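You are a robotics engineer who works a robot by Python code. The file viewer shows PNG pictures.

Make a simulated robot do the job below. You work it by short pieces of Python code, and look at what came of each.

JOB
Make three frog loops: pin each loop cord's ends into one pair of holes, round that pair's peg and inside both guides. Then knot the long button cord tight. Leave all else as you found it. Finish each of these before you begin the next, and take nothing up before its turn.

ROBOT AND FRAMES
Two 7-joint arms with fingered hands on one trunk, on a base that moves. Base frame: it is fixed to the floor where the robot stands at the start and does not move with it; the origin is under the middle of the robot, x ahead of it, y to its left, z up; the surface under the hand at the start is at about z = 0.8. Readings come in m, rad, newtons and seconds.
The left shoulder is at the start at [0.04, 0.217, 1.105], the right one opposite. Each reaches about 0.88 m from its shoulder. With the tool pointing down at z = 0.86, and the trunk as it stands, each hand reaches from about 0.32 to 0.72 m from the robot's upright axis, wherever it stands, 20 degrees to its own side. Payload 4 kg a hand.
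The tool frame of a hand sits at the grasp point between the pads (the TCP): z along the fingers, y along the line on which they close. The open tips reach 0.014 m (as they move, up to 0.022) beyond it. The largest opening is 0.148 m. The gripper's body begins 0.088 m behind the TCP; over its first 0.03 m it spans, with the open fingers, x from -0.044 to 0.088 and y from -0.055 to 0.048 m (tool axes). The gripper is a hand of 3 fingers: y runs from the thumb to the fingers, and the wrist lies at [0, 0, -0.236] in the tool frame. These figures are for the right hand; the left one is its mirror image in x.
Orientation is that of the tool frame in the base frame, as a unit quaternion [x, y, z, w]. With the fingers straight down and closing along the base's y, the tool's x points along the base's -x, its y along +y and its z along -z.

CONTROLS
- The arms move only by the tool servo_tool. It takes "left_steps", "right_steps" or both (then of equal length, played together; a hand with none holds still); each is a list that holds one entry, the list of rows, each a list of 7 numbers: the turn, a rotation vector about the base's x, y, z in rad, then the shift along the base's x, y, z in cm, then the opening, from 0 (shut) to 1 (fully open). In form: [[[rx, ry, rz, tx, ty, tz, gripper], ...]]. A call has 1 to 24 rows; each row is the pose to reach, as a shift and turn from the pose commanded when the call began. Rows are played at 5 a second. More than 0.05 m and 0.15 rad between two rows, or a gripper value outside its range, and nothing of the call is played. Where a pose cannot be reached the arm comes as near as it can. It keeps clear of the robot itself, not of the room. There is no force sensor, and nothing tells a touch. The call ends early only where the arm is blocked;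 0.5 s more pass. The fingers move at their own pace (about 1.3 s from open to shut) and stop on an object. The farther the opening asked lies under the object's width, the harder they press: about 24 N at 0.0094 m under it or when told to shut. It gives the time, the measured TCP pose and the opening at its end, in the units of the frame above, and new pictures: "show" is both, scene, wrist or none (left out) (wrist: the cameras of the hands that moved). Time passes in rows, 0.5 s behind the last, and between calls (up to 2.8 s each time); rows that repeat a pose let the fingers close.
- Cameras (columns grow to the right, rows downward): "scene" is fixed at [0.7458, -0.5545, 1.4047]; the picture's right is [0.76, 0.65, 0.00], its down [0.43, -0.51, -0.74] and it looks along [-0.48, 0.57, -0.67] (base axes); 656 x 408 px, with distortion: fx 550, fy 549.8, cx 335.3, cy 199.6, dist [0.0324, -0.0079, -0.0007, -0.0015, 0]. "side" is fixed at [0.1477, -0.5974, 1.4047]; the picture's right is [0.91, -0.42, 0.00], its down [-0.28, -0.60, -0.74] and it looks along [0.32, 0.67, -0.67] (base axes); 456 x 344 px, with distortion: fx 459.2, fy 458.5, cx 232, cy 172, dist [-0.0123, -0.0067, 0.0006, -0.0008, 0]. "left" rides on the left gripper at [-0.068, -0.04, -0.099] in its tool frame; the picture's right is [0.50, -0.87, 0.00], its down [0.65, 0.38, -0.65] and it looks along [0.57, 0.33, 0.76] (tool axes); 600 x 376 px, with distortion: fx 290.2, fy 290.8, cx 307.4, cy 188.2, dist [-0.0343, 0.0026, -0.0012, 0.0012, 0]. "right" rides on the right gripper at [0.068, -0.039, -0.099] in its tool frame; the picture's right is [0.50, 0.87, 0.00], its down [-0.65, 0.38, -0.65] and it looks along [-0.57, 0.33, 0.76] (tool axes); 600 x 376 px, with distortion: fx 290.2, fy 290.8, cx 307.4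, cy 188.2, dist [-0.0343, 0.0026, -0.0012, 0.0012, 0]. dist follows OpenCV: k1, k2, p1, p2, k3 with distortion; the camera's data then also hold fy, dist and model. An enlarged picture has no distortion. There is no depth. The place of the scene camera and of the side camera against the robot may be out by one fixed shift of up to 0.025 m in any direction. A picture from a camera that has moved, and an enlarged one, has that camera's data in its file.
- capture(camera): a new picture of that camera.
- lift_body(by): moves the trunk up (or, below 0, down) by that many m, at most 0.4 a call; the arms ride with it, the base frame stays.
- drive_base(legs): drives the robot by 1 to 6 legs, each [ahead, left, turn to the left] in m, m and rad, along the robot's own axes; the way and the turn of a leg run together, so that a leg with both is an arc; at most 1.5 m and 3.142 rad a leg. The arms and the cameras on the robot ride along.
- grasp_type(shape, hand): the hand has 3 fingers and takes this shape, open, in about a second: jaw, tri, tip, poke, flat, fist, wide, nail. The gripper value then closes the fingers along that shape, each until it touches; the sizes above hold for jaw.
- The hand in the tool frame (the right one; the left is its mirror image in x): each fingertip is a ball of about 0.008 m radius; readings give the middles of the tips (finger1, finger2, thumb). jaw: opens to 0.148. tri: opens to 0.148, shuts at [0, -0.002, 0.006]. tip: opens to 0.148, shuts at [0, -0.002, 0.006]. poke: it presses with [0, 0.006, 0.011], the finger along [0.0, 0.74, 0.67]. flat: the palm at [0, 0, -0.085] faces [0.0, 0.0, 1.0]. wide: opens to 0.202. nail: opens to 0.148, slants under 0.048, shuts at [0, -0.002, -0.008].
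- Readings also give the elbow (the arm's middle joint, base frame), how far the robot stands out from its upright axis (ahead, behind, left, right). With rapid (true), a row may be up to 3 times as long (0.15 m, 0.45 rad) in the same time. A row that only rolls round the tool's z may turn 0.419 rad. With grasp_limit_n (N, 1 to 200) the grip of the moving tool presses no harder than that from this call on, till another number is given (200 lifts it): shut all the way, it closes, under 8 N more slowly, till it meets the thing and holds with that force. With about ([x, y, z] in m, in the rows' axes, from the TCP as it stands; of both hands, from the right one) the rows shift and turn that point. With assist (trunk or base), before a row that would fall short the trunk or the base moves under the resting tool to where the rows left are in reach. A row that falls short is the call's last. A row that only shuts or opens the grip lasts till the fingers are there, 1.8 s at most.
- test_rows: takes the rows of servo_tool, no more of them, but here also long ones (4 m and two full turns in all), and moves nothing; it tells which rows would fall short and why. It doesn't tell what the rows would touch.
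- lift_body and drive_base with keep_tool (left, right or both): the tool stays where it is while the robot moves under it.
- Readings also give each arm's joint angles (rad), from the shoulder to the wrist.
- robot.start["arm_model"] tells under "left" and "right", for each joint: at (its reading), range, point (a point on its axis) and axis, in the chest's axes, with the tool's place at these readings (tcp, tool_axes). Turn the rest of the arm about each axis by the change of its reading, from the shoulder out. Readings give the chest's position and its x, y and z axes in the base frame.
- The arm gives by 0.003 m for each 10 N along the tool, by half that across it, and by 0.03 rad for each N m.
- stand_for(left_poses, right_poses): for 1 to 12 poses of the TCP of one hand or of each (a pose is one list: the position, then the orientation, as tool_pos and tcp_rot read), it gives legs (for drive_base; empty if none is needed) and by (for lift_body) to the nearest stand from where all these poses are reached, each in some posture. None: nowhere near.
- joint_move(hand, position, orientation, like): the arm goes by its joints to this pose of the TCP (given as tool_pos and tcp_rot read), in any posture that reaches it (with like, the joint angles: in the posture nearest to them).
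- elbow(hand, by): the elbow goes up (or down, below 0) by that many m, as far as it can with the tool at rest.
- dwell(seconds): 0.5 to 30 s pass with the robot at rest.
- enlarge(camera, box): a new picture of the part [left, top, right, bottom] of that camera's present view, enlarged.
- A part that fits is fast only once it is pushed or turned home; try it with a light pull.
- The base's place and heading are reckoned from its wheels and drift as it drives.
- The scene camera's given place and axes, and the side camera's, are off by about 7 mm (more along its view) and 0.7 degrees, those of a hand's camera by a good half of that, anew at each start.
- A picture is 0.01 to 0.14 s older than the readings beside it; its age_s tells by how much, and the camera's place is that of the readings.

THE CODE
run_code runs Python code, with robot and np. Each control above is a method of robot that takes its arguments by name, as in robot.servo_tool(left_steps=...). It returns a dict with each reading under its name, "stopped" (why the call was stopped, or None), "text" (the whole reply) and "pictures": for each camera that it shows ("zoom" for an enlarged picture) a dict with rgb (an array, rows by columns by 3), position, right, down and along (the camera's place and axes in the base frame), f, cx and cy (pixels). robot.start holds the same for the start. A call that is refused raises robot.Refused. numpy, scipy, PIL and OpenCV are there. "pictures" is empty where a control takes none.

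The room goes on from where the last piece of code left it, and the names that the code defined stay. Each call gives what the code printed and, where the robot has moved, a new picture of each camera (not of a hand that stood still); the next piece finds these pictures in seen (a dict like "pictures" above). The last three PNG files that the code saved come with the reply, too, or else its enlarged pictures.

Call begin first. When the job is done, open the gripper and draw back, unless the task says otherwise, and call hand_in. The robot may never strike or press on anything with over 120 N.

Request:
begin()

```text
The code runs in /workdir/runs/start0.
time: 0.0
left_tool_pos: [0.4515, 0.0316, 1.0162]
left_tcp_rot: [-0.001, 1.0, 0.001, -0.001]
left_grip_width: 0.1479
left_shape: jaw
left_fingertips: [[-0.0704, 0.0413, 0.0069], [0.0706, 0.0403, 0.0059], [0.0003, -0.0827, 0.0049]]
left_joint angles: [1.962, 0.314, -1.623, 1.716, -1.824, 1.932, -0.801]
left_elbow: [0.3713, 0.3014, 1.2402]
right_tool_pos: [0.42, -0.3772, 1.0166]
right_tcp_rot: [0.0, 1.0, 0.0, -0.001]
right_grip_width: 0.1482
right_shape: jaw
right_fingertips: [[0.0712, 0.0404, 0.0059], [-0.0708, 0.0411, 0.0058], [0.0003, -0.0827, 0.0069]]
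right_joint angles: [1.773, 1.141, -1.33, 1.876, -2.363, 2.534, 1.347]
right_elbow: [0.2126, -0.5369, 1.1487]
trunk travel left (down, up): [-0.275, 0.231]
robot x, y, heading: [-0.0009, 0.0018, 0.004]
stands out: [0.546, 0.276, 0.357, 0.61]
chest position: [0.0055, -0.0014, 1.1046]
chest axes: [[1.0, 0.0, -0.0043], [0.0, 1.0, 0.0015], [0.0043, -0.0015, 1.0]]
at 0 s; pictures: scene, right, left, side
```

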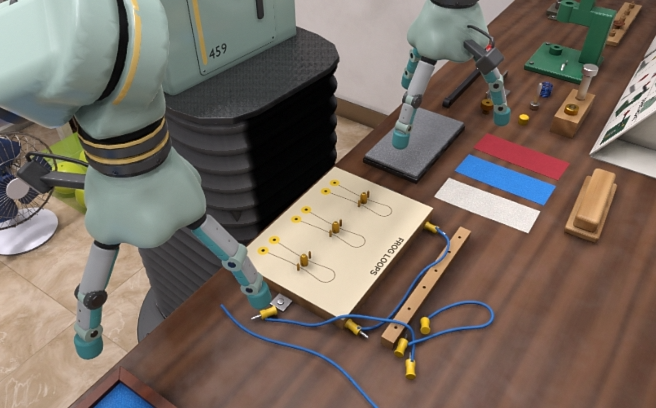

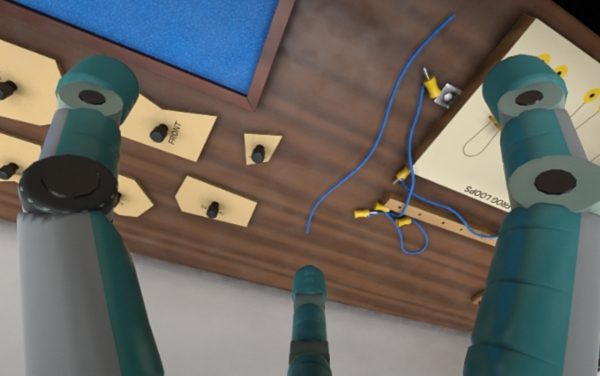

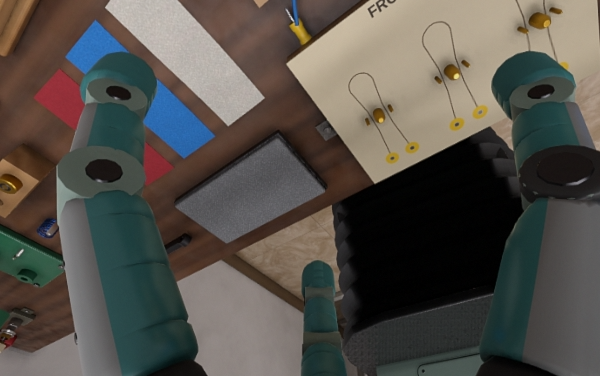

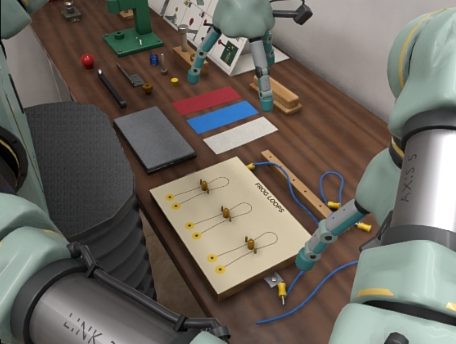

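```python
import json
from PIL import Image
print(robot.start.keys())
print(robot.start['arm_model'])
def save(p,name):
    Image.fromarray(p['rgb']).save(name)
r=robot.enlarge(camera='scene',box=[230,150,510,400]); save(r['pictures']['zoom'],'a.png'); print({k:v for k,v in r['pictures']['zoom'].items() if k!='rgb'}, r['pictures']['zoom']['rgb'].shape)
r=robot.enlarge(camera='scene',box=[240,220,380,340]); save(r['pictures']['zoom'],'b.png')
r=robot.enlarge(camera='side',box=[140,140,390,340]); save(r['pictures']['zoom'],'c.png')
```

```text
dict_keys(['stopped', 'text', 'time', 'left_tool_pos', 'left_tcp_rot', 'left_grip_width', 'left_shape', 'left_fingertips', 'left_joint angles', 'left_elbow', 'right_tool_pos', 'right_tcp_rot', 'right_grip_width', 'right_shape', 'right_fingertips', 'right_joint angles', 'right_elbow', 'trunk travel left (down, up)', 'robot x, y, heading', 'stands out', 'chest position', 'chest axes', 'pictures', 'arm_model'])
{'left': {'at': [1.96192, 0.31398, -1.62298, 1.71548, -1.82317, 1.93278, -0.80198], 'range': [[-1.15192, 2.96706], [-0.40143, 2.56563], [-2.56563, 2.56563], [0.03491, 2.51327], [-2.86234, 2.86234], [-2.86234, 2.86234], [-3.00197, 3.00197]], 'point': [[0.0353, 0.1481, 0.0008], [0.0353, 0.2182, 0.0006], [0.1315, 0.2521, 0.0407], [0.3651, 0.3027, 0.1364], [0.408, 0.2203, 0.1493], [0.4411, 0.0343, 0.1528], [0.4415, 0.0342, 0.0978]], 'axis': [[0.0, -1.0, 0.0015], [-0.3851, 0.0014, 0.9229], [-0.8777, -0.3094, -0.3658], [0.3697, 0.0482, -0.9279], [-0.175, 0.9844, -0.0186], [0.5977, 0.6238, 0.5036], [-0.0077, 0.0019, 1.0]], 'slides': [False, False, False, False, False, False, False], 'tcp': [0.4429, 0.0339, -0.0829], 'tool_axes': [[-1.0, -0.0009, -0.0077], [-0.0009, 1.0, -0.0019], [0.0077, -0.0019, -1.0]]}, 'right': {'at': [1.77378, 1.1411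, -1.32924, 1.87693, -2.36352, 2.53474, 1.34687], 'range': [[-1.15192, 2.96706], [-0.40143, 2.56563], [-2.56563, 2.56563], [0.03491, 2.51327], [-2.86234, 2.86234], [-2.86234, 2.86234], [-3.00197, 3.00197]], 'point': [[0.0353, -0.1447, 0.0012], [0.0353, -0.2149, 0.0013], [0.08, -0.3145, 0.0108], [0.2087, -0.5347, 0.0456], [0.2859, -0.4984, 0.0847], [0.4094, -0.3736, 0.1545], [0.4098, -0.3737, 0.0995]], 'axis': [[0.0, -1.0, 0.0015], [0.2057, -0.0015, -0.9786], [0.4077, -0.909, 0.0871], [-0.4126, -0.0983, 0.9056], [0.6538, 0.6603, 0.3695], [0.1959, 0.8435, -0.5002], [0.0075, -0.0018, -1.0]], 'slides': [False, False, False, False, False, False, False], 'tcp': [0.4111, -0.3741, -0.0812], 'tool_axes': [[-1.0, -0.0001, -0.0075], [-0.0001, 1.0, -0.0018], [0.0075, -0.0018, -1.0]]}}
{'position': array([ 0.7458, -0.5545,  1.4047]), 'right': array([0.7615, 0.6482, 0.    ]), 'down': array([ 0.4328, -0.5084, -0.7445]), 'along': array([-0.4825,  0.5669, -0.6677]), 'f': 907.6, 'cx': 270.7, 'cy': 81.7, 'age_s': 0.029} (412, 656, 3)
at 0 s; pictures: a.png, b.png, c.png
```

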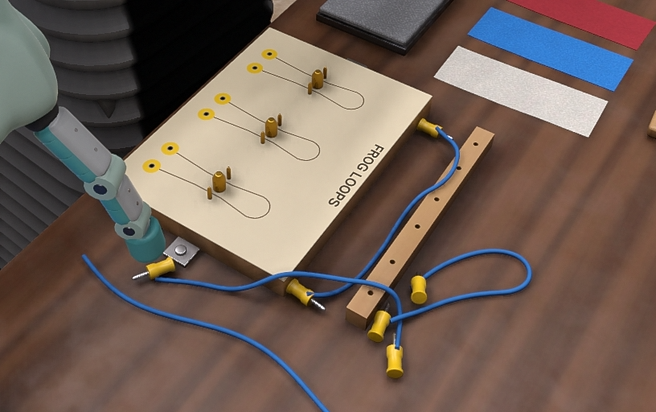

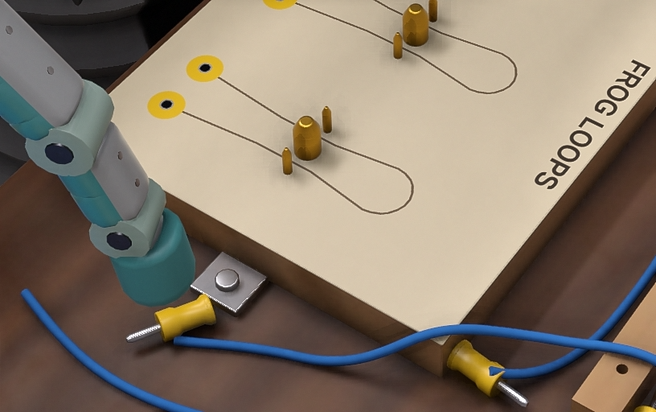

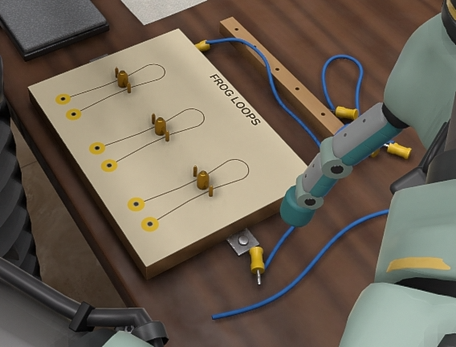

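```python
r=robot.enlarge(camera='scene',box=[330,290,510,400]); save(r['pictures']['zoom'],'a.png')
r=robot.enlarge(camera='right',box=[290,0,520,260]); save(r['pictures']['zoom'],'b.png')
r=robot.enlarge(camera='right',box=[340,150,480,270]); save(r['pictures']['zoom'],'c.png')
```

```text
at 0 s; pictures: a.png, b.png, c.png
```

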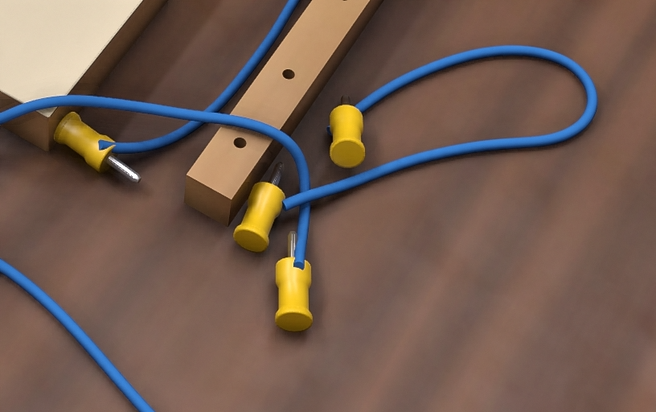

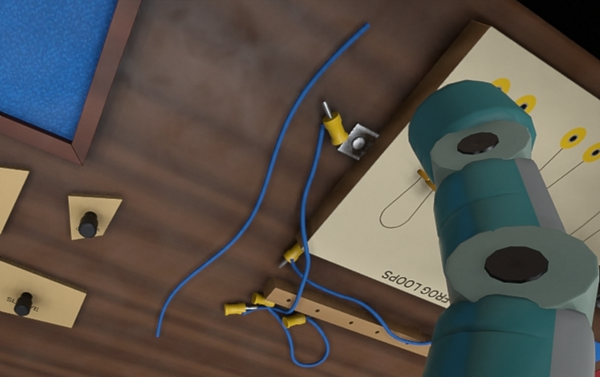

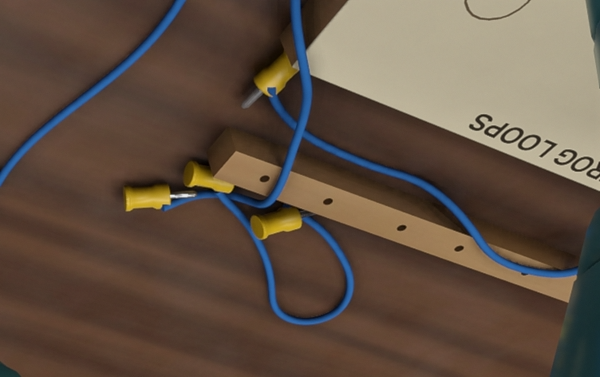

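```python
import cv2
from scipy.spatial.transform import Rotation as Rot, Slerp
np.set_printoptions(precision=4,suppress=True,linewidth=160)
P0=robot.start['pictures']
for c,p in P0.items(): print(c,{k:v for k,v in p.items() if k!='rgb'})
DIST={'scene':[0.0324,-0.0079,-0.0007,-0.0015,0],'side':[-0.0123,-0.0067,0.0006,-0.0008,0],'left':[-0.0343,0.0026,-0.0012,0.0012,0],'right':[-0.0343,0.0026,-0.0012,0.0012,0]}
def Kof(p):
    return np.array([[p['f'],0,p['cx']],[0,p.get('fy',p['f']),p['cy']],[0,0,1.]])
def Dof(p):
    return np.array(p.get('dist',[0,0,0,0,0]),float)
def Rof(p):
    M=np.array([p['right'],p['down'],p['along']]).T
    u,s,vt=np.linalg.svd(M); return u@vt
def ray(p,uv):
    n=cv2.undistortPoints(np.array([[uv]],float),Kof(p),Dof(p))[0,0]
    d=Rof(p)@np.array([n[0],n[1],1.]); return np.array(p['position']),d/np.linalg.norm(d)
def onz(p,uv,z):
    o,d=ray(p,uv); return o+d*(z-o[2])/d[2]
def proj(p,X):
    X=np.atleast_2d(np.array(X,float)); Xc=(X-np.array(p['position']))@Rof(p)
    uv,_=cv2.projectPoints(Xc,np.zeros(3),np.zeros(3),Kof(p),Dof(p)); return uv[:,0].squeeze()
def tri(obs):
    A=np.zeros((3,3));b=np.zeros(3)
    rs=[ray(p,uv) for p,uv in obs]
    for o,d in rs:
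        M=np.eye(3)-np.outer(d,d);A+=M;b+=M@o
    X=np.linalg.solve(A,b)
    return X,[float(np.linalg.norm(np.cross(X-o,d))) for o,d in rs]
s,sd=P0['scene'],P0['side']
for n,a,b in [('h1',(263,250),(220,269)),('h2',(275,240),(213,258)),('h6',(335,183),(168,196)),('cornerFL',(433,208),(237,156)),('cornerBL',(334,166),(150,189)),('cordend',(222,305),(258,322))]:
    print(n,tri([(s,a),(sd,b)]))
for n,uv in [('pinA1',(268,312)),('pinA2',(411,369)),('pinB1',(353,327)),('pinB2',(430,227)),('pinC1',(401,347)),('pinC2',(425,324))]:
    print(n,onz(s,uv,0.806))
```

```text
scene {'position': array([ 0.7458, -0.5545,  1.4047]), 'right': array([0.7615, 0.6482, 0.    ]), 'down': array([ 0.4328, -0.5084, -0.7445]), 'along': array([-0.4825,  0.5669, -0.6677]), 'f': 550.0, 'cx': 335.3, 'cy': 199.6, 'fy': 549.8, 'dist': array([ 0.0324, -0.0079, -0.0007, -0.0015,  0.    ]), 'model': 'radial', 'age_s': 0.029}
right {'position': array([ 0.352 , -0.4157,  1.1161]), 'right': array([-0.5006,  0.8657,  0.002 ]), 'down': array([0.6556, 0.3776, 0.654 ]), 'along': array([ 0.5653,  0.3286, -0.7566]), 'f': 290.2, 'cx': 307.4, 'cy': 188.2, 'fy': 290.8, 'dist': array([-0.0343,  0.0026, -0.0012,  0.0012,  0.    ]), 'model': 'radial', 'age_s': 0.026}
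left {'position': array([ 0.5197, -0.0078,  1.1153]), 'right': array([-0.4975, -0.8675, -0.0006]), 'down': array([-0.6554,  0.3753,  0.6555]), 'along': array([-0.5683,  0.3265, -0.7552]), 'f': 290.2, 'cx': 307.4, 'cy': 188.2, 'fy': 290.8, 'dist': array([-0.0343,  0.0026, -0.0012,  0.0012,  0.    ]), 'model': 'radial', 'age_s': 0.024}
side {'position': array([ 0.1477, -0.5974,  1.4047]), 'right': array([ 0.9061, -0.4232,  0.    ]), 'down': array([-0.2825, -0.605 , -0.7444]), 'along': array([ 0.315 ,  0.6745, -0.6677]), 'f': 459.2, 'cx': 232.0, 'cy': 172.0, 'fy': 458.5, 'dist': array([-0.0123, -0.0067,  0.0006, -0.0008,  0.    ]), 'model': 'radial', 'age_s': 0.032}
h1 (array([ 0.312 , -0.2046,  0.8184]), [0.00271808276890482, 0.0027180827689048267])
h2 (array([ 0.3108, -0.1794,  0.8178]), [0.0021004006606643133, 0.0021004006606643185])
h6 (array([ 0.2919, -0.0195,  0.8173]), [0.0038851995341996092, 0.003885199534199672])
cornerFL (array([0.4518, 0.0286, 0.8204]), [0.0021204230273294575, 0.0021204230273294085])
cornerBL (array([0.2668, 0.0067, 0.8235]), [0.002893324048054679, 0.002893324048054827])
cordend (array([ 0.3294, -0.3001,  0.7996]), [0.002713401699420049, 0.002713401699420125])
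pinA1 [ 0.39  -0.274  0.806]
pinA2 [ 0.5823 -0.2208  0.806 ]
pinB1 [ 0.4908 -0.2194  0.806 ]
pinB2 [0.4656 0.0003 0.806 ]
pinC1 [ 0.5553 -0.2035  0.806 ]
pinC2 [ 0.5591 -0.1551  0.806 ]
at 0 s; pictures: none, as the robot has not moved
```

```python
open('lib.py','w').write('''
import numpy as np, cv2
from PIL import Image, ImageDraw
from scipy.spatial.transform import Rotation as Rot, Slerp
''')
RD=Rot.from_quat([0,1,0,0])
def Rz(a): return Rot.from_rotvec([0,0,np.radians(a)])
def Rx(a): return Rot.from_rotvec([np.radians(a),0,0])
def Ry(a): return Rot.from_rotvec([0,np.radians(a),0])
S={'last':robot.start}
CMD={h:[np.array(robot.start[h+'_tool_pos'],float),Rot.from_quat(robot.start[h+'_tcp_rot']),1.0] for h in ('left','right')}
def meas(h,r=None):
    r=r or S['last']; return np.array(r[h+'_tool_pos'],float),Rot.from_quat(r[h+'_tcp_rot'])
def sync(h):
    p,R=meas(h); CMD[h][0]=p; CMD[h][1]=R
def upd(r):
    if 'right_tool_pos' in r: S['last']=r
    return r
def interp(a,b,n):
    sl=Slerp([0,1],Rot.concatenate([a[1],b[1]]))
    return [[a[0]+(b[0]-a[0])*(i/n),sl(i/n),a[2]+(b[2]-a[2])*i/n] for i in range(1,n+1)]
def nsteps(a,b,ds,da):
    return max(1,int(np.ceil(max(np.linalg.norm(b[0]-a[0])/ds,(b[1]*a[1].inv()).magnitude()/da)-1e-6)))
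def rows_of(h,path):
    p0,R0,_=CMD[h]
    return [[*map(float,(R*R0.inv()).as_rotvec()),*map(float,(p-p0)*100),float(np.clip(g,0,1))] for p,R,g in path]
def play(paths,show=None,quiet=False,**kw):
    n=max(len(v) for v in paths.values())
    paths={h:v+[v[-1]]*(n-len(v)) for h,v in paths.items()}
    for i in range(0,n,24):
        args={h+'_steps':[rows_of(h,v[i:i+24])] for h,v in paths.items()}
        if show and i+24>=n: args['show']=show
        r=upd(robot.servo_tool(**args,**kw))
        for h,v in paths.items():
            e=v[i:i+24][-1]; CMD[h]=[np.array(e[0],float),e[1],e[2]]
        if r['stopped']:
            print('STOPPED',r['stopped'])
            for h in paths: sync(h)
            raise RuntimeError('stopped: '+r['text'])
    if not quiet:
        for h in paths: rep(h)
    return r
def rep(h):
    p,R=meas(h)
    print(h,'pos',p,'err mm',np.round((p-CMD[h][0])*1000,1),'rot err deg',np.round(np.degrees((R*CMD[h][1].inv()).as_rotvec()),1),'w',S['last'][h+'_grip_width'],'t',S['last']['time'])
def tgt(h,p=None,R=None,g=None,d=None):
    c=CMD[h]; p=c[0] if p is None else np.array(p,float)
    if d is not None: p=p+np.array(d,float)
    return [p,c[1] if R is None else R,c[2] if g is None else g]
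def mv(h,p=None,R=None,g=None,d=None,ds=0.025,da=0.1,n=None,hold=0,**kw):
    b=tgt(h,p,R,g,d); n=n or nsteps(CMD[h],b,ds,da)
    return play({h:interp(CMD[h],b,n)+[b]*hold},**kw)
def mv2(L,Rr,ds=0.025,da=0.1,n=None,hold=0,**kw):
    n=n or max(nsteps(CMD['left'],L,ds,da),nsteps(CMD['right'],Rr,ds,da))
    return play({'left':interp(CMD['left'],L,n)+[L]*hold,'right':interp(CMD['right'],Rr,n)+[Rr]*hold},**kw)
def test(h,p=None,R=None,g=None,d=None,n=8):
    b=tgt(h,p,R,g,d); r=robot.test_rows(**{h+'_steps':[rows_of(h,interp(CMD[h],b,n))]}); return r['text']
def cap(c):
    p=robot.capture(camera=c)['pictures'][c]
    if c in('left','right'): p['tool']=meas(c); p['cam']=c
    return p
def zoom(c,box,name=None):
    p=robot.enlarge(camera=c,box=[int(round(b)) for b in box])['pictures']['zoom']
    if c in('left','right'): p['tool']=meas(c); p['cam']=c
    if name: save(p,name)
    return p
print(test('right',[0.36,-0.25,0.96],RD))
r=mv2(tgt('left',[0.45,0.16,1.05],RD),tgt('right',[0.36,-0.25,0.96],RD))
print(r['text'])
V={}
V['r1']=cap('right')
```

```text
every row is in reach
right fingertips at the last pose, as now bent (base frame): [[0.288, -0.208, 0.956], [0.43, -0.208, 0.957], [0.359, -0.331, 0.956]]
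left pos [0.4484 0.1597 1.0512] err mm [-1.6 -0.3  1.2] rot err deg [0.1 0.2 0.1] w 0.1479 t 2.6
right pos [ 0.3587 -0.2484  0.9608] err mm [-1.3  1.6  0.8] rot err deg [0.  0.1 0. ] w 0.1482 t 2.6
time: 2.6
left_tool_pos: [0.4484, 0.1597, 1.0512]
left_tcp_rot: [-0.001, 1.0, 0.001, -0.002]
left_grip_width: 0.1479
left_shape: jaw
left_fingertips: [[-0.0704, 0.0413, 0.0069], [0.0706, 0.0403, 0.0059], [0.0003, -0.0827, 0.0049]]
left_joint angles: [2.086, 0.627, -1.695, 1.822, -1.799, 2.018, -1.056]
left_elbow: [0.314, 0.4042, 1.2533]
right_tool_pos: [0.3587, -0.2484, 0.9608]
right_tcp_rot: [0.0, 1.0, 0.0, -0.001]
right_grip_width: 0.1482
right_shape: jaw
right_fingertips: [[0.0712, 0.0404, 0.0059], [-0.0708, 0.0411, 0.0058], [0.0003, -0.0827, 0.0069]]
right_joint angles: [1.511, 0.949, -1.122, 2.29, -2.253, 2.423, 2.016]
right_elbow: [0.2726, -0.4972, 1.1026]
left joints allow a turn about the tool's z of: [1.92, -4.538]
right joints allow a turn about the tool's z of: [1.222, -5.236]
trunk travel left (down, up): [-0.275, 0.231]
robot x, y, heading: [-0.0009, 0.0018, 0.004]
stands out: [0.543, 0.276, 0.473, 0.571]
chest position: [0.0037, -0.0006, 1.1045]
chest axes: [[1.0, 0.0, -0.0041], [0.0, 1.0, 0.0005], [0.0041, -0.0005, 1.0]]
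at 3 s; pictures: scene, right, left, side
```

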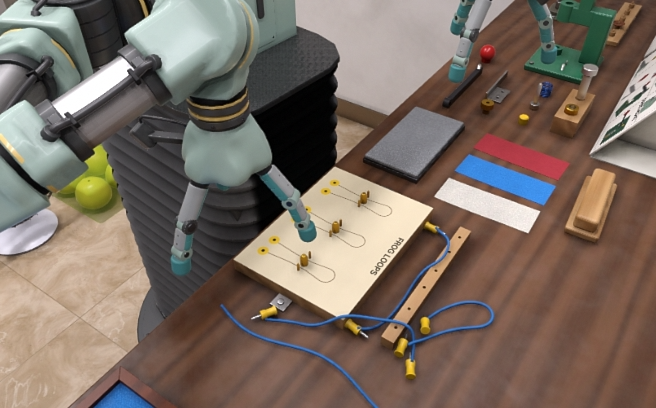

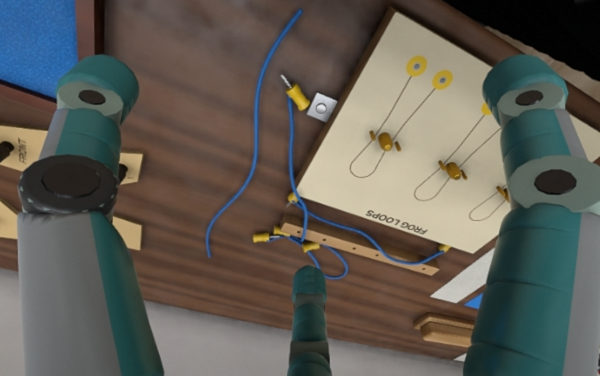

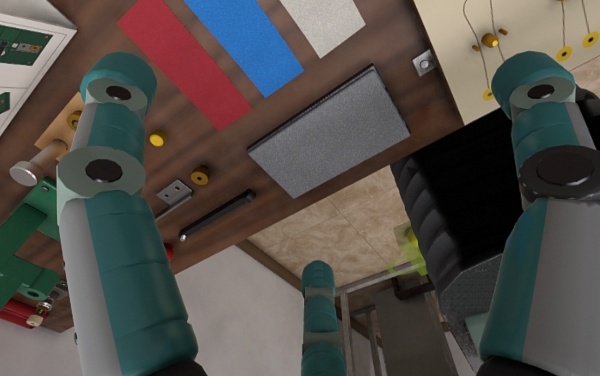

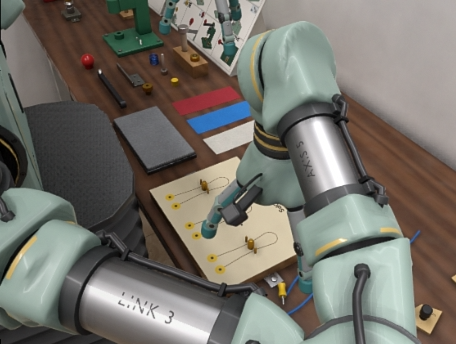

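```python
for g in [0.5,0.3,0.2,0.1,0.05,0.0]:
    r=mv('right',g=g,hold=2,quiet=True); print(g,r['right_grip_width'],r['right_fingertips'])
    if g==0.1:
        u=proj(P0['scene'],meas('right')[0]); zoom('scene',[u[0]-80,u[1]-75,u[0]+80,u[1]+25],'a.png')
u=proj(P0['scene'],meas('right')[0]); zoom('scene',[u[0]-80,u[1]-75,u[0]+80,u[1]+25],'b.png')
u=proj(P0['side'],meas('right')[0]); zoom('side',[u[0]-80,u[1]-75,u[0]+80,u[1]+25],'c.png')
```

```text
0.5 0.0734 [[0.0382, 0.0229, 0.0058], [-0.0387, 0.0233, 0.0071], [-0.0001, -0.0455, 0.0059]]
0.3 0.0426 [[0.0263, 0.0149, 0.0061], [-0.0259, 0.0149, 0.0063], [-0.0001, -0.03, 0.0059]]
0.2 0.028 [[0.0192, 0.0115, 0.0058], [-0.0185, 0.0105, 0.0061], [-0.0001, -0.0229, 0.0061]]
0.1 0.0137 [[0.0109, 0.0062, 0.005], [-0.0108, 0.0051, 0.0051], [-0.0002, -0.0133, 0.0048]]
0.05 0.0075 [[0.0083, 0.0049, 0.0052], [-0.0078, 0.0049, 0.0052], [-0.0006, -0.0116, 0.0049]]
0.0 0.0001 [[0.0058, 0.0033, 0.0064], [-0.0056, 0.0029, 0.0063], [0.0012, -0.0056, 0.0049]]
at 12 s; pictures: scene, right, side, a.png, b.png, c.png
```

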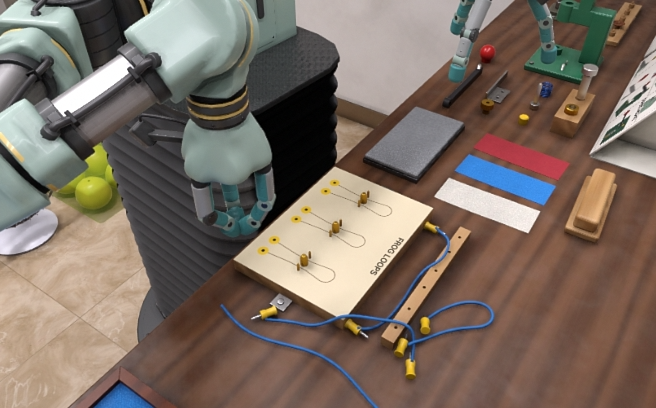

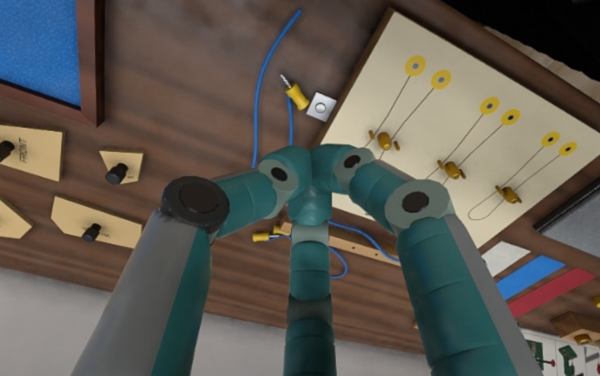

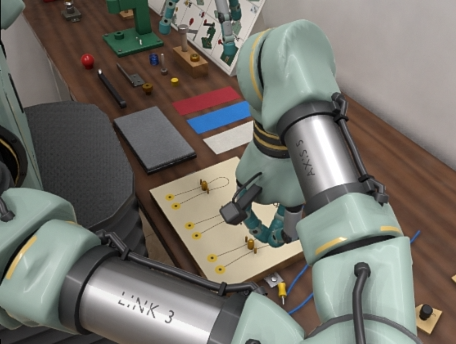

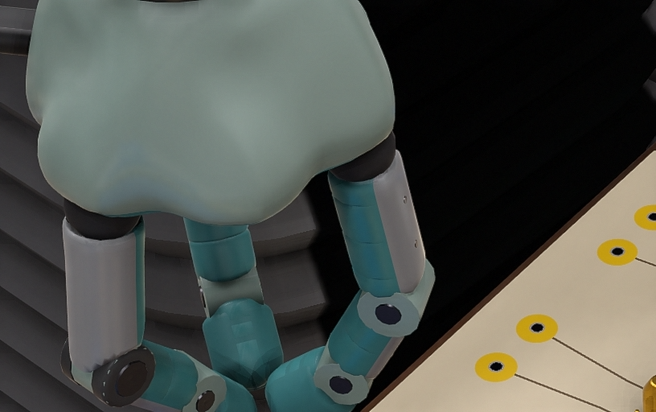

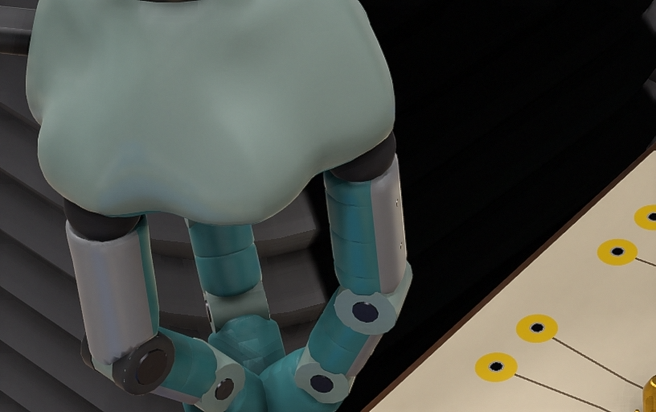

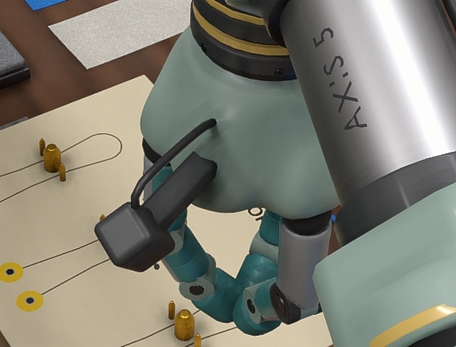

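```python
mv('right',[0.45,-0.28,0.98],RD*1 if False else RD,g=0.1,quiet=True)
def tile(ims,name,cols=2,scale=1.0):
    ims=[i['rgb'] if isinstance(i,dict) else np.array(i) for i in ims]
    h=max(i.shape[0] for i in ims);w=max(i.shape[1] for i in ims)
    rows=(len(ims)+cols-1)//cols
    T=np.zeros((h*rows,w*cols,3),np.uint8)
    for k,i in enumerate(ims): T[k//cols*h:k//cols*h+i.shape[0],k%cols*w:k%cols*w+i.shape[1]]=i
    im=Image.fromarray(T)
    if scale!=1: im=im.resize((int(T.shape[1]*scale),int(T.shape[0]*scale)),Image.LANCZOS)
    im.save(name)
def zat(c,X,w,name=None,p=None):
    p=p or (P0[c] if c in('scene','side') else cap(c))
    H,W=p['rgb'].shape[:2]; u=proj(p,X); h=w*H/W
    l=np.clip(u[0]-w/2,0,W-w);t=np.clip(u[1]-h/2,0,H-h)
    return zoom(c,[l,t,l+w,t+h],name)
ims=[]
for sh in ['jaw','tip','nail']:
    r=upd(robot.grasp_type(shape=sh,hand='right')); CMD['right'][2]=1
    r=mv('right',g=0.15,hold=2,quiet=True); print(sh,r['right_grip_width'],r['right_fingertips'])
    ims.append(zat('scene',meas('right')[0]+[0,0,0.02],140)); ims.append(zoom('right',[170,90,450,266]))
    r=mv('right',g=0.0,hold=2,quiet=True); print(sh,r['right_grip_width'],r['right_fingertips'])
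tile(ims,'a.png')
```

```text
jaw 0.0224 [[0.0167, 0.0094, 0.0056], [-0.0169, 0.0087, 0.006], [0.0003, -0.0196, 0.0062]]
jaw 0.0001 [[0.0052, 0.0038, 0.0065], [-0.0059, 0.0023, 0.0067], [0.0002, -0.0055, 0.0054]]
tip 0.0231 [[0.0164, 0.0087, 0.0043], [-0.0153, 0.0089, 0.005], [0.0006, -0.0195, 0.0065]]
tip 0.0001 [[0.0052, 0.0044, 0.0062], [-0.0049, 0.0041, 0.0063], [0.0007, -0.0041, 0.0063]]
nail 0.0207 [[0.0152, 0.0076, -0.0094], [-0.014, 0.0082, -0.0089], [-0.0001, -0.0181, -0.0088]]
nail 0.0 [[0.006, 0.0032, -0.0091], [-0.0052, 0.0039, -0.0081], [-0.0003, -0.0059, -0.0096]]
at 31 s; pictures: scene, right, side, a.png
```

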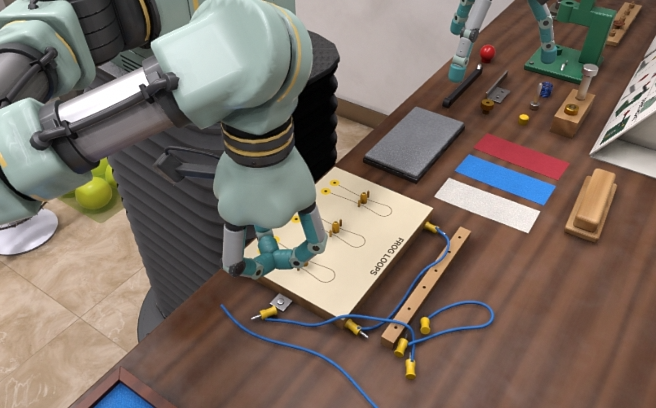

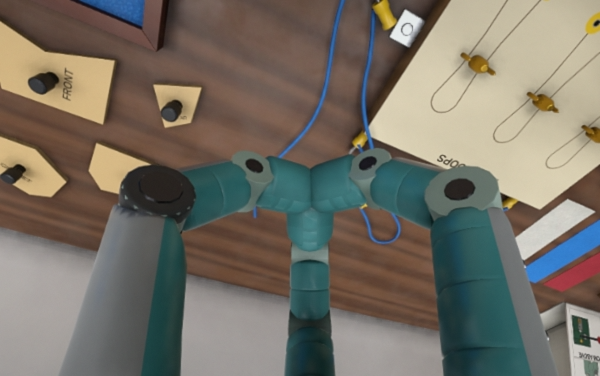

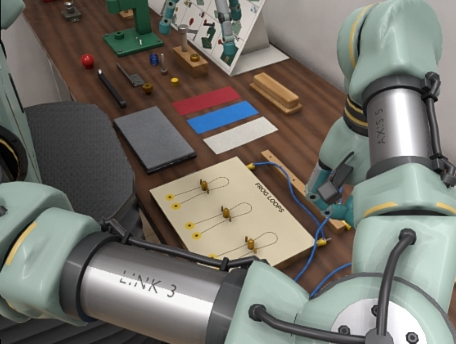

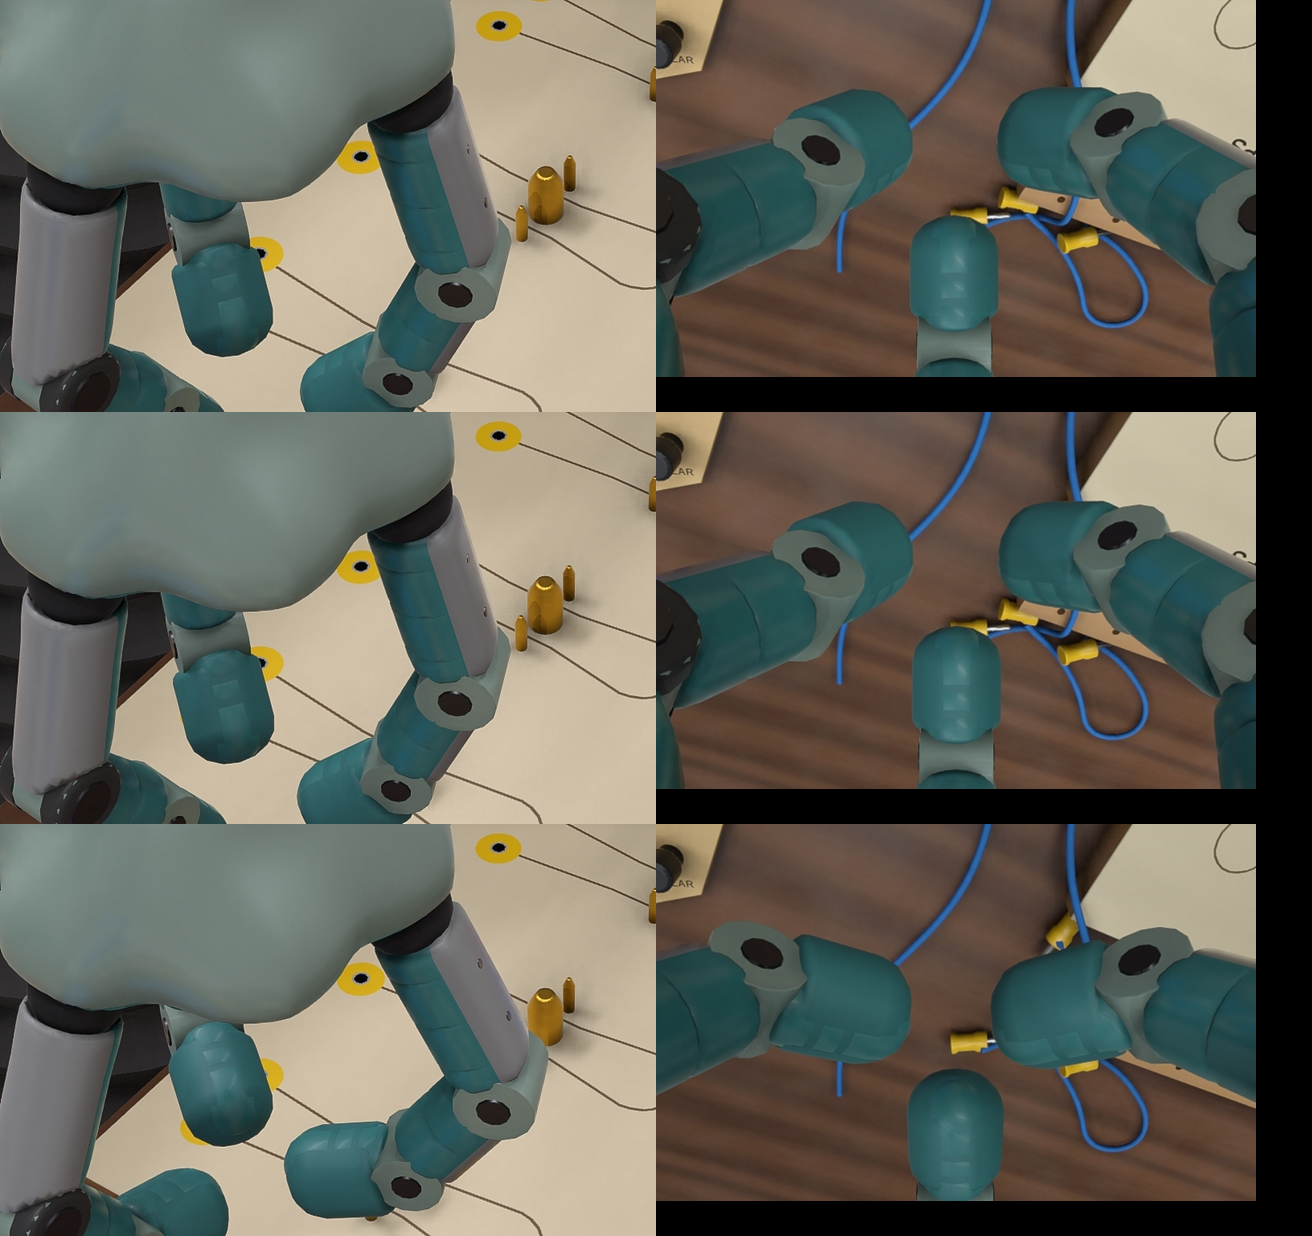

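```python
r=upd(robot.grasp_type(shape='jaw',hand='right')); CMD['right'][2]=1
NOM={}
for h in('left','right'):
    p=cap(h); t,R=p['tool']
    NOM[h]=(R.inv().apply(p['position']-t),R.inv()*Rot.from_matrix(Rof(p)))
    print(h,NOM[h][0],NOM[h][1].as_matrix().T)
H0=np.array([onz(V['r1'],uv,0.82) for uv in [(415,66),(442,79),(490,105),(511,117),(551,139),(568,149)]]);print(H0)
def ring(p,guess,rad):
    # centre of the yellow ring nearest guess
    im=p['rgb'].astype(float); Y=((im[...,0]+im[...,1])/2-im[...,2])/(im[...,0]+im[...,1]+1)*2
    m=(Y>0.55).astype(np.uint8)
    cs,hier=cv2.findContours(m,cv2.RETR_EXTERNAL,cv2.CHAIN_APPROX_NONE)
    best=None
    for c in cs:
        if len(c)<20: continue
        e=cv2.fitEllipse(c); A=cv2.contourArea(c); Ae=np.pi*e[1][0]*e[1][1]/4
        if abs(A/Ae-1)>0.03 or not(0.7<max(e[1])/2/rad<1.6): continue
        if c[:,0,0].min()<2 or c[:,0,1].min()<2 or c[:,0,0].max()>m.shape[1]-3 or c[:,0,1].max()>m.shape[0]-3: continue
        pts=c[:,0].astype(float)-e[0]; a=np.radians(e[2]); q=pts@np.array([[np.cos(a),-np.sin(a)],[np.sin(a),np.cos(a)]])
        rr=np.hypot(q[:,0]/(e[1][0]/2),q[:,1]/(e[1][1]/2))
        if np.abs(rr-1).max()>0.12: continue
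        d=np.linalg.norm(np.array(e[0])-guess)
        if d<rad*1.6 and(best is None or d<best[0]): best=(d,np.array(e[0]),e)
    return best
OBS=[]
def holeobs(c,H=None):
    H=H0 if H is None else H
    p=cap(c) if c in('left','right') else P0[c]; out=[]
    for k in range(3):
        X=(H[2*k]+H[2*k+1])/2; u=proj(p,X)
        if not(10<u[0]<p['rgb'].shape[1]-10 and 10<u[1]<p['rgb'].shape[0]-10): continue
        z=zat(c,X,150,p=p)
        for i in(2*k,2*k+1):
            dep=(H[i]-z['position'])@z['along']; b=ring(z,proj(z,H[i]),z['f']*0.0085/dep)
            if b: 
                q={k_:v for k_,v in z.items() if k_!='rgb'}; OBS.append((c,q,i,b[1])); out.append((i,np.round(b[1]-proj(z,H[i]),1).tolist()))
    return out
mv('right',[0.36,-0.25,0.96],RD,g=1)
print(holeobs('right'))
z=zat('right',H0[0],150,'a.png')
```

```text
left [-0.0673 -0.0371 -0.0988] [[ 0.5011 -0.8654 -0.0001]
 [ 0.6558  0.3798 -0.6525]
 [ 0.5647  0.3269  0.7578]]
right [ 0.0691 -0.0386 -0.0984] [[ 0.4993  0.8664 -0.0016]
 [-0.6566  0.3772 -0.6532]
 [-0.5653  0.3272  0.7572]]
[[ 0.3137 -0.1738  0.82  ]
 [ 0.3101 -0.147   0.82  ]
 [ 0.3046 -0.0925  0.82  ]
 [ 0.3023 -0.0657  0.82  ]
 [ 0.2967 -0.0103  0.82  ]
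 [ 0.2945  0.0164  0.82  ]]
right pos [ 0.3582 -0.2489  0.9623] err mm [-1.8  1.1  2.3] rot err deg [ 0.1  0.  -0.1] w 0.1469 t 33.2
[(0, [10.6, 0.4]), (1, [6.0, 3.5])]
at 33 s; pictures: scene, right, side, a.png
```

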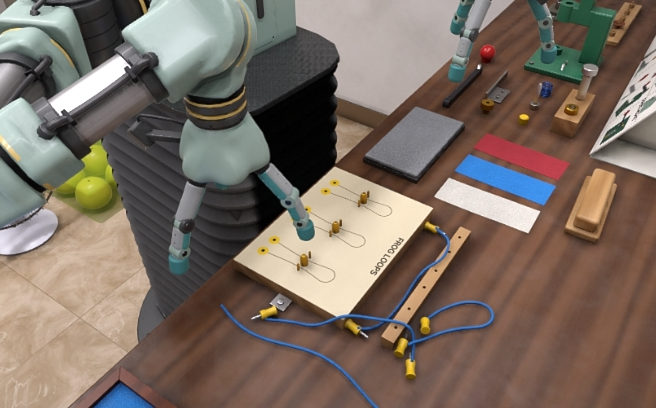

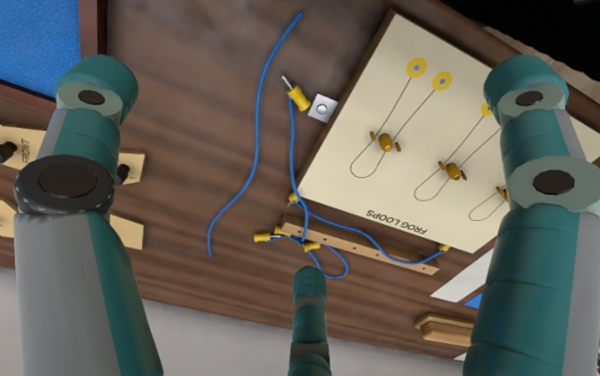

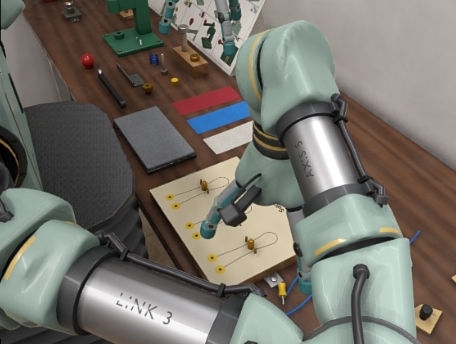

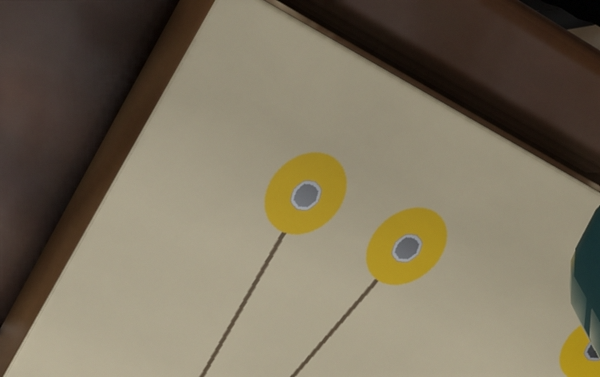

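```python
REL=[]
def relrec(h):
    p=cap(h); t,R=p['tool']; REL.append((h,R.inv().apply(p['position']-t),(R.inv()*Rot.from_matrix(Rof(p))*NOM[h][1].inv()).as_rotvec(),R.inv().apply(p['position']-CMD[h][0]))); print('  rel',REL[-1][1],np.degrees(REL[-1][2]),'vs cmd',REL[-1][3])
for pos,yaw in [([0.36,-0.17,0.93],0),([0.36,-0.07,0.93],0),([0.37,-0.12,1.0],30),([0.37,-0.15,0.93],60),([0.38,-0.12,0.95],110),([0.40,-0.12,0.98],150),([0.36,-0.15,0.94],-30)]:
    R=Rz(yaw)*RD
    t=test('right',pos,R,n=16)
    if not t.startswith('every'): print(pos,yaw,t); continue
    mv('right',pos,R,g=1,hold=2); relrec('right')
    print(holeobs('right'))
print(S['last']['text'])
```

```text
right pos [ 0.3593 -0.169   0.9347] err mm [-0.7  1.   4.7] rot err deg [0. 0. 0.] w 0.1469 t 34.5
  rel [ 0.0696 -0.0386 -0.0976] [0.0745 0.0673 0.021 ] vs cmd [ 0.0703 -0.0376 -0.1023]
[(0, [-0.1, -3.1]), (1, [-5.4, 1.5]), (2, [-2.4, 3.1]), (3, [-2.3, 0.8])]
right pos [ 0.3581 -0.0674  0.9345] err mm [-1.9  2.6  4.5] rot err deg [0.1 0.  0. ] w 0.1469 t 36.6
  rel [ 0.0692 -0.0413 -0.0982] [ 0.1093  0.1175 -0.0263] vs cmd [ 0.0711 -0.0387 -0.1027]
[(4, [-13.5, -14.9]), (5, [-10.8, -16.0])]
right pos [ 0.3674 -0.1201  1.0035] err mm [-2.6 -0.1  3.5] rot err deg [0.2 0.1 0.1] w 0.1469 t 38.2
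  rel [ 0.0683 -0.0403 -0.0987] [ 0.0108 -0.0603 -0.0422] vs cmd [ 0.0706 -0.039  -0.1022]
[(2, [2.2, -7.8]), (3, [3.1, -9.2]), (4, [2.7, -8.4]), (5, [4.1, -8.7])]
right pos [ 0.3678 -0.1495  0.9318] err mm [-2.2  0.5  1.8] rot err deg [ 0.2 -0.   0. ] w 0.1469 t 40.1
  rel [ 0.0687 -0.0403 -0.0984] [-0.022 -0.152  0.052] vs cmd [ 0.0693 -0.0382 -0.1002]
Traceback (most recent call last):
  File "code8", line 10, in <module>
    print(holeobs('right'))
          ~~~~~~~^^^^^^^^^
  File "code7", line 35, in holeobs
    dep=(H[i]-z['position'])@z['along']; b=ring(z,proj(z,H[i]),z['f']*0.0085/dep)
                                           ~~~~^^^^^^^^^^^^^^^^^^^^^^^^^^^^^^^^^^
  File "code7", line 18, in ring
    if abs(A/Ae-1)>0.03 or not(0.7<max(e[1])/2/rad<1.6): continue
           ~^~~
ZeroDivisionError: float division by zero
at 40 s; pictures: scene, right, side, 072_zoom.png, 073_zoom.png, 074_zoom.png
```

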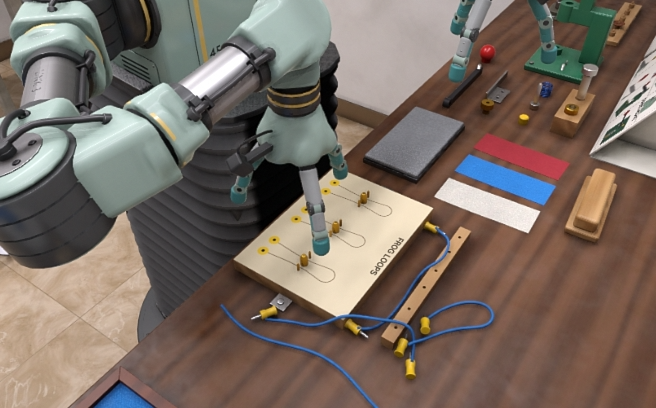

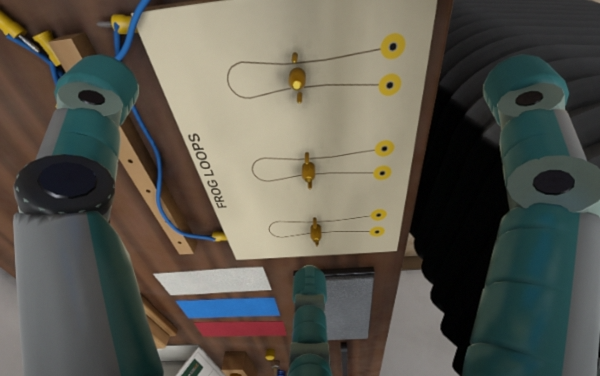

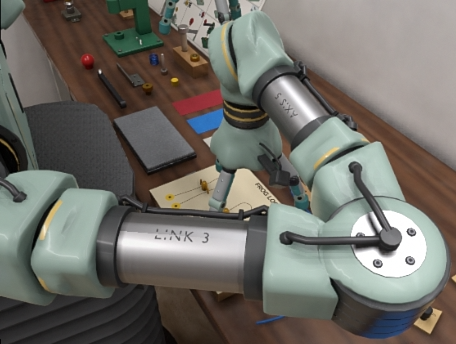

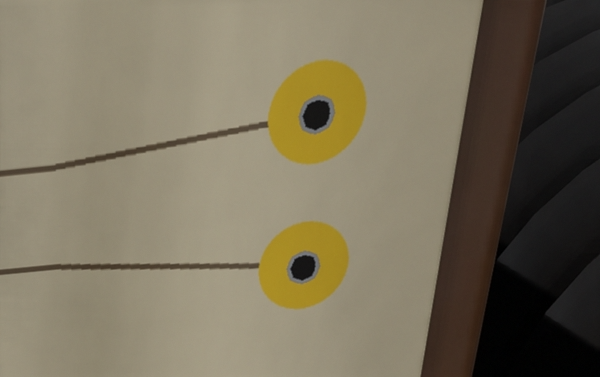

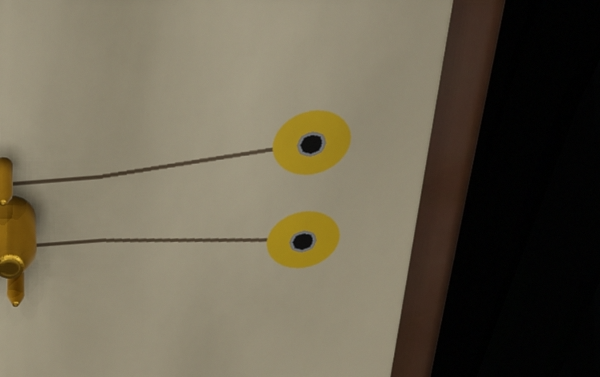

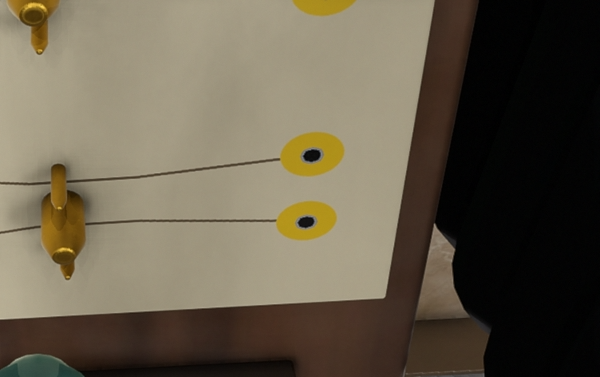

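```python
def ring(p,guess,rad):
    im=p['rgb'].astype(float); Y=((im[...,0]+im[...,1])/2-im[...,2])/(im[...,0]+im[...,1]+1)*2
    m=((Y>0.55)&(im[...,1]>60)&(im[...,1]>0.68*im[...,0])).astype(np.uint8)
    cs,hier=cv2.findContours(m,cv2.RETR_EXTERNAL,cv2.CHAIN_APPROX_NONE)
    best=None
    for c in cs:
        if len(c)<20 or cv2.contourArea(c)<50: continue
        e=cv2.fitEllipse(c); A=cv2.contourArea(c); Ae=np.pi*e[1][0]*e[1][1]/4+1e-6
        if abs(A/Ae-1)>0.03 or not(0.7<max(e[1])/2/rad<1.6): continue
        if c[:,0,0].min()<2 or c[:,0,1].min()<2 or c[:,0,0].max()>m.shape[1]-3 or c[:,0,1].max()>m.shape[0]-3: continue
        pts=c[:,0].astype(float)-e[0]; a=np.radians(e[2]); q=pts@np.array([[np.cos(a),-np.sin(a)],[np.sin(a),np.cos(a)]])
        rr=np.hypot(q[:,0]/(e[1][0]/2),q[:,1]/(e[1][1]/2))
        if np.abs(rr-1).max()>0.12: continue
        d=np.linalg.norm(np.array(e[0])-guess)
        if d<rad*1.6 and(best is None or d<best[0]): best=(d,np.array(e[0]),e)
    return best
OBS=[o for o in OBS if np.linalg.norm(o[1]['tool'][0]-meas('right')[0])>0.01]
print(holeobs('right'))
for pos,yaw in [([0.38,-0.12,0.95],110),([0.40,-0.12,0.98],150),([0.40,-0.10,0.95],200),([0.37,-0.15,1.02],90),([0.36,-0.15,0.94],-30)]:
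    R=Rz(yaw)*RD
    t=test('right',pos,R,n=16)
    if not t.startswith('every'): print(pos,yaw,t); continue
    mv('right',pos,R,g=1,hold=2); relrec('right')
    print(holeobs('right'))
print(S['last']['text'])
```

```text
[(0, [18.1, 0.8]), (1, [11.5, -0.5]), (2, [9.4, 3.2]), (3, [10.3, 2.2]), (4, [8.7, 1.9]), (5, [9.6, 1.9])]
right pos [ 0.3792 -0.1178  0.9528] err mm [-0.8  2.2  2.8] rot err deg [-0.   0.6 -0. ] w 0.1469 t 42.5
  rel [ 0.0691 -0.0382 -0.0985] [ 0.2318 -0.0758 -0.0312] vs cmd [ 0.0668 -0.0382 -0.1013]
[(0, [32.4, 15.8]), (1, [30.9, 10.2]), (2, [27.5, 9.8]), (3, [29.0, 8.8]), (4, [28.2, 6.3]), (5, [29.3, 6.1])]
right pos [ 0.3994 -0.1192  0.9836] err mm [-0.6  0.8  3.6] rot err deg [0.2 0.2 0.1] w 0.1469 t 44.3
  rel [ 0.0681 -0.0379 -0.0977] [ 0.0378 -0.1133 -0.1489] vs cmd [ 0.0671 -0.0383 -0.1013]
[(0, [25.4, 20.7]), (1, [28.4, 17.2]), (2, [28.5, 16.8]), (3, [31.4, 17.4]), (4, [34.9, 16.2]), (5, [37.6, 17.1])]
right pos [ 0.3975 -0.0979  0.9528] err mm [-2.5  2.1  2.8] rot err deg [-0.1  0.5 -0.1] w 0.1469 t 46.7
  rel [ 0.0688 -0.0394 -0.0987] [-0.0062 -0.0544 -0.1134] vs cmd [ 0.0671 -0.0422 -0.1015]
[(0, [11.1, 27.8]), (1, [16.9, 28.8]), (2, [19.9, 32.2]), (3, [23.8, 37.3]), (4, [33.4, 44.8])]
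right pos [ 0.3686 -0.1486  1.0223] err mm [-1.4  1.4  2.3] rot err deg [ 0.4 -0.1  0.2] w 0.1469 t 51.2
  rel [ 0.068  -0.0386 -0.0979] [ 0.0439 -0.1121 -0.0045] vs cmd [ 0.0666 -0.0373 -0.1002]
[(0, [22.0, 7.5]), (1, [19.4, 2.9]), (2, [17.9, 2.7]), (3, [19.3, 1.3]), (4, [18.7, -0.8]), (5, [19.5, -1.2])]
right pos [ 0.3582 -0.1491  0.9417] err mm [-1.8  0.9  1.7] rot err deg [-0.1 -0.1 -0. ] w 0.1469 t 56.3
  rel [ 0.0682 -0.0404 -0.0996] [ 0.0705 -0.1521 -0.0605] vs cmd [ 0.0702 -0.0405 -0.1013]
[]
time: 56.3
left_tool_pos: [0.4488, 0.1618, 1.0513]
left_tcp_rot: [-0.001, 1.0, 0.001, -0.002]
left_grip_width: 0.1479
left_shape: jaw
left_fingertips: [[-0.0704, 0.0413, 0.0069], [0.0706, 0.0403, 0.0059], [0.0003, -0.0827, 0.0049]]
left_joint angles: [2.086, 0.628, -1.695, 1.822, -1.799, 2.018, -1.056]
left_elbow: [0.3116, 0.4074, 1.2569]
right_tool_pos: [0.3582, -0.1491, 0.9417]
right_tcp_rot: [0.259, 0.966, -0.001, 0.001]
right_grip_width: 0.1469
right_shape: jaw
right_fingertips: [[0.071, 0.0413, 0.0054], [-0.0702, 0.0403, 0.0065], [0.0003, -0.0823, 0.0061]]
right_joint angles: [1.459, 0.632, -1.131, 2.292, -2.353, 2.47, 2.803]
right_elbow: [0.349, -0.4118, 1.0826]
right joints allow a turn about the tool's z of: [0.524, -6.109]
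trunk travel left (down, up): [-0.275, 0.231]
robot x, y, heading: [-0.0009, 0.0018, 0.004]
stands out: [0.543, 0.276, 0.474, 0.484]
chest position: [0.0046, 0.0013, 1.105]
chest axes: [[1.0, 0.0, -0.0044], [0.0, 1.0, 0.0], [0.0044, 0.0, 1.0]]
at 56 s; pictures: scene, right, side, 105_zoom.png, 106_zoom.png, 107_zoom.png
```

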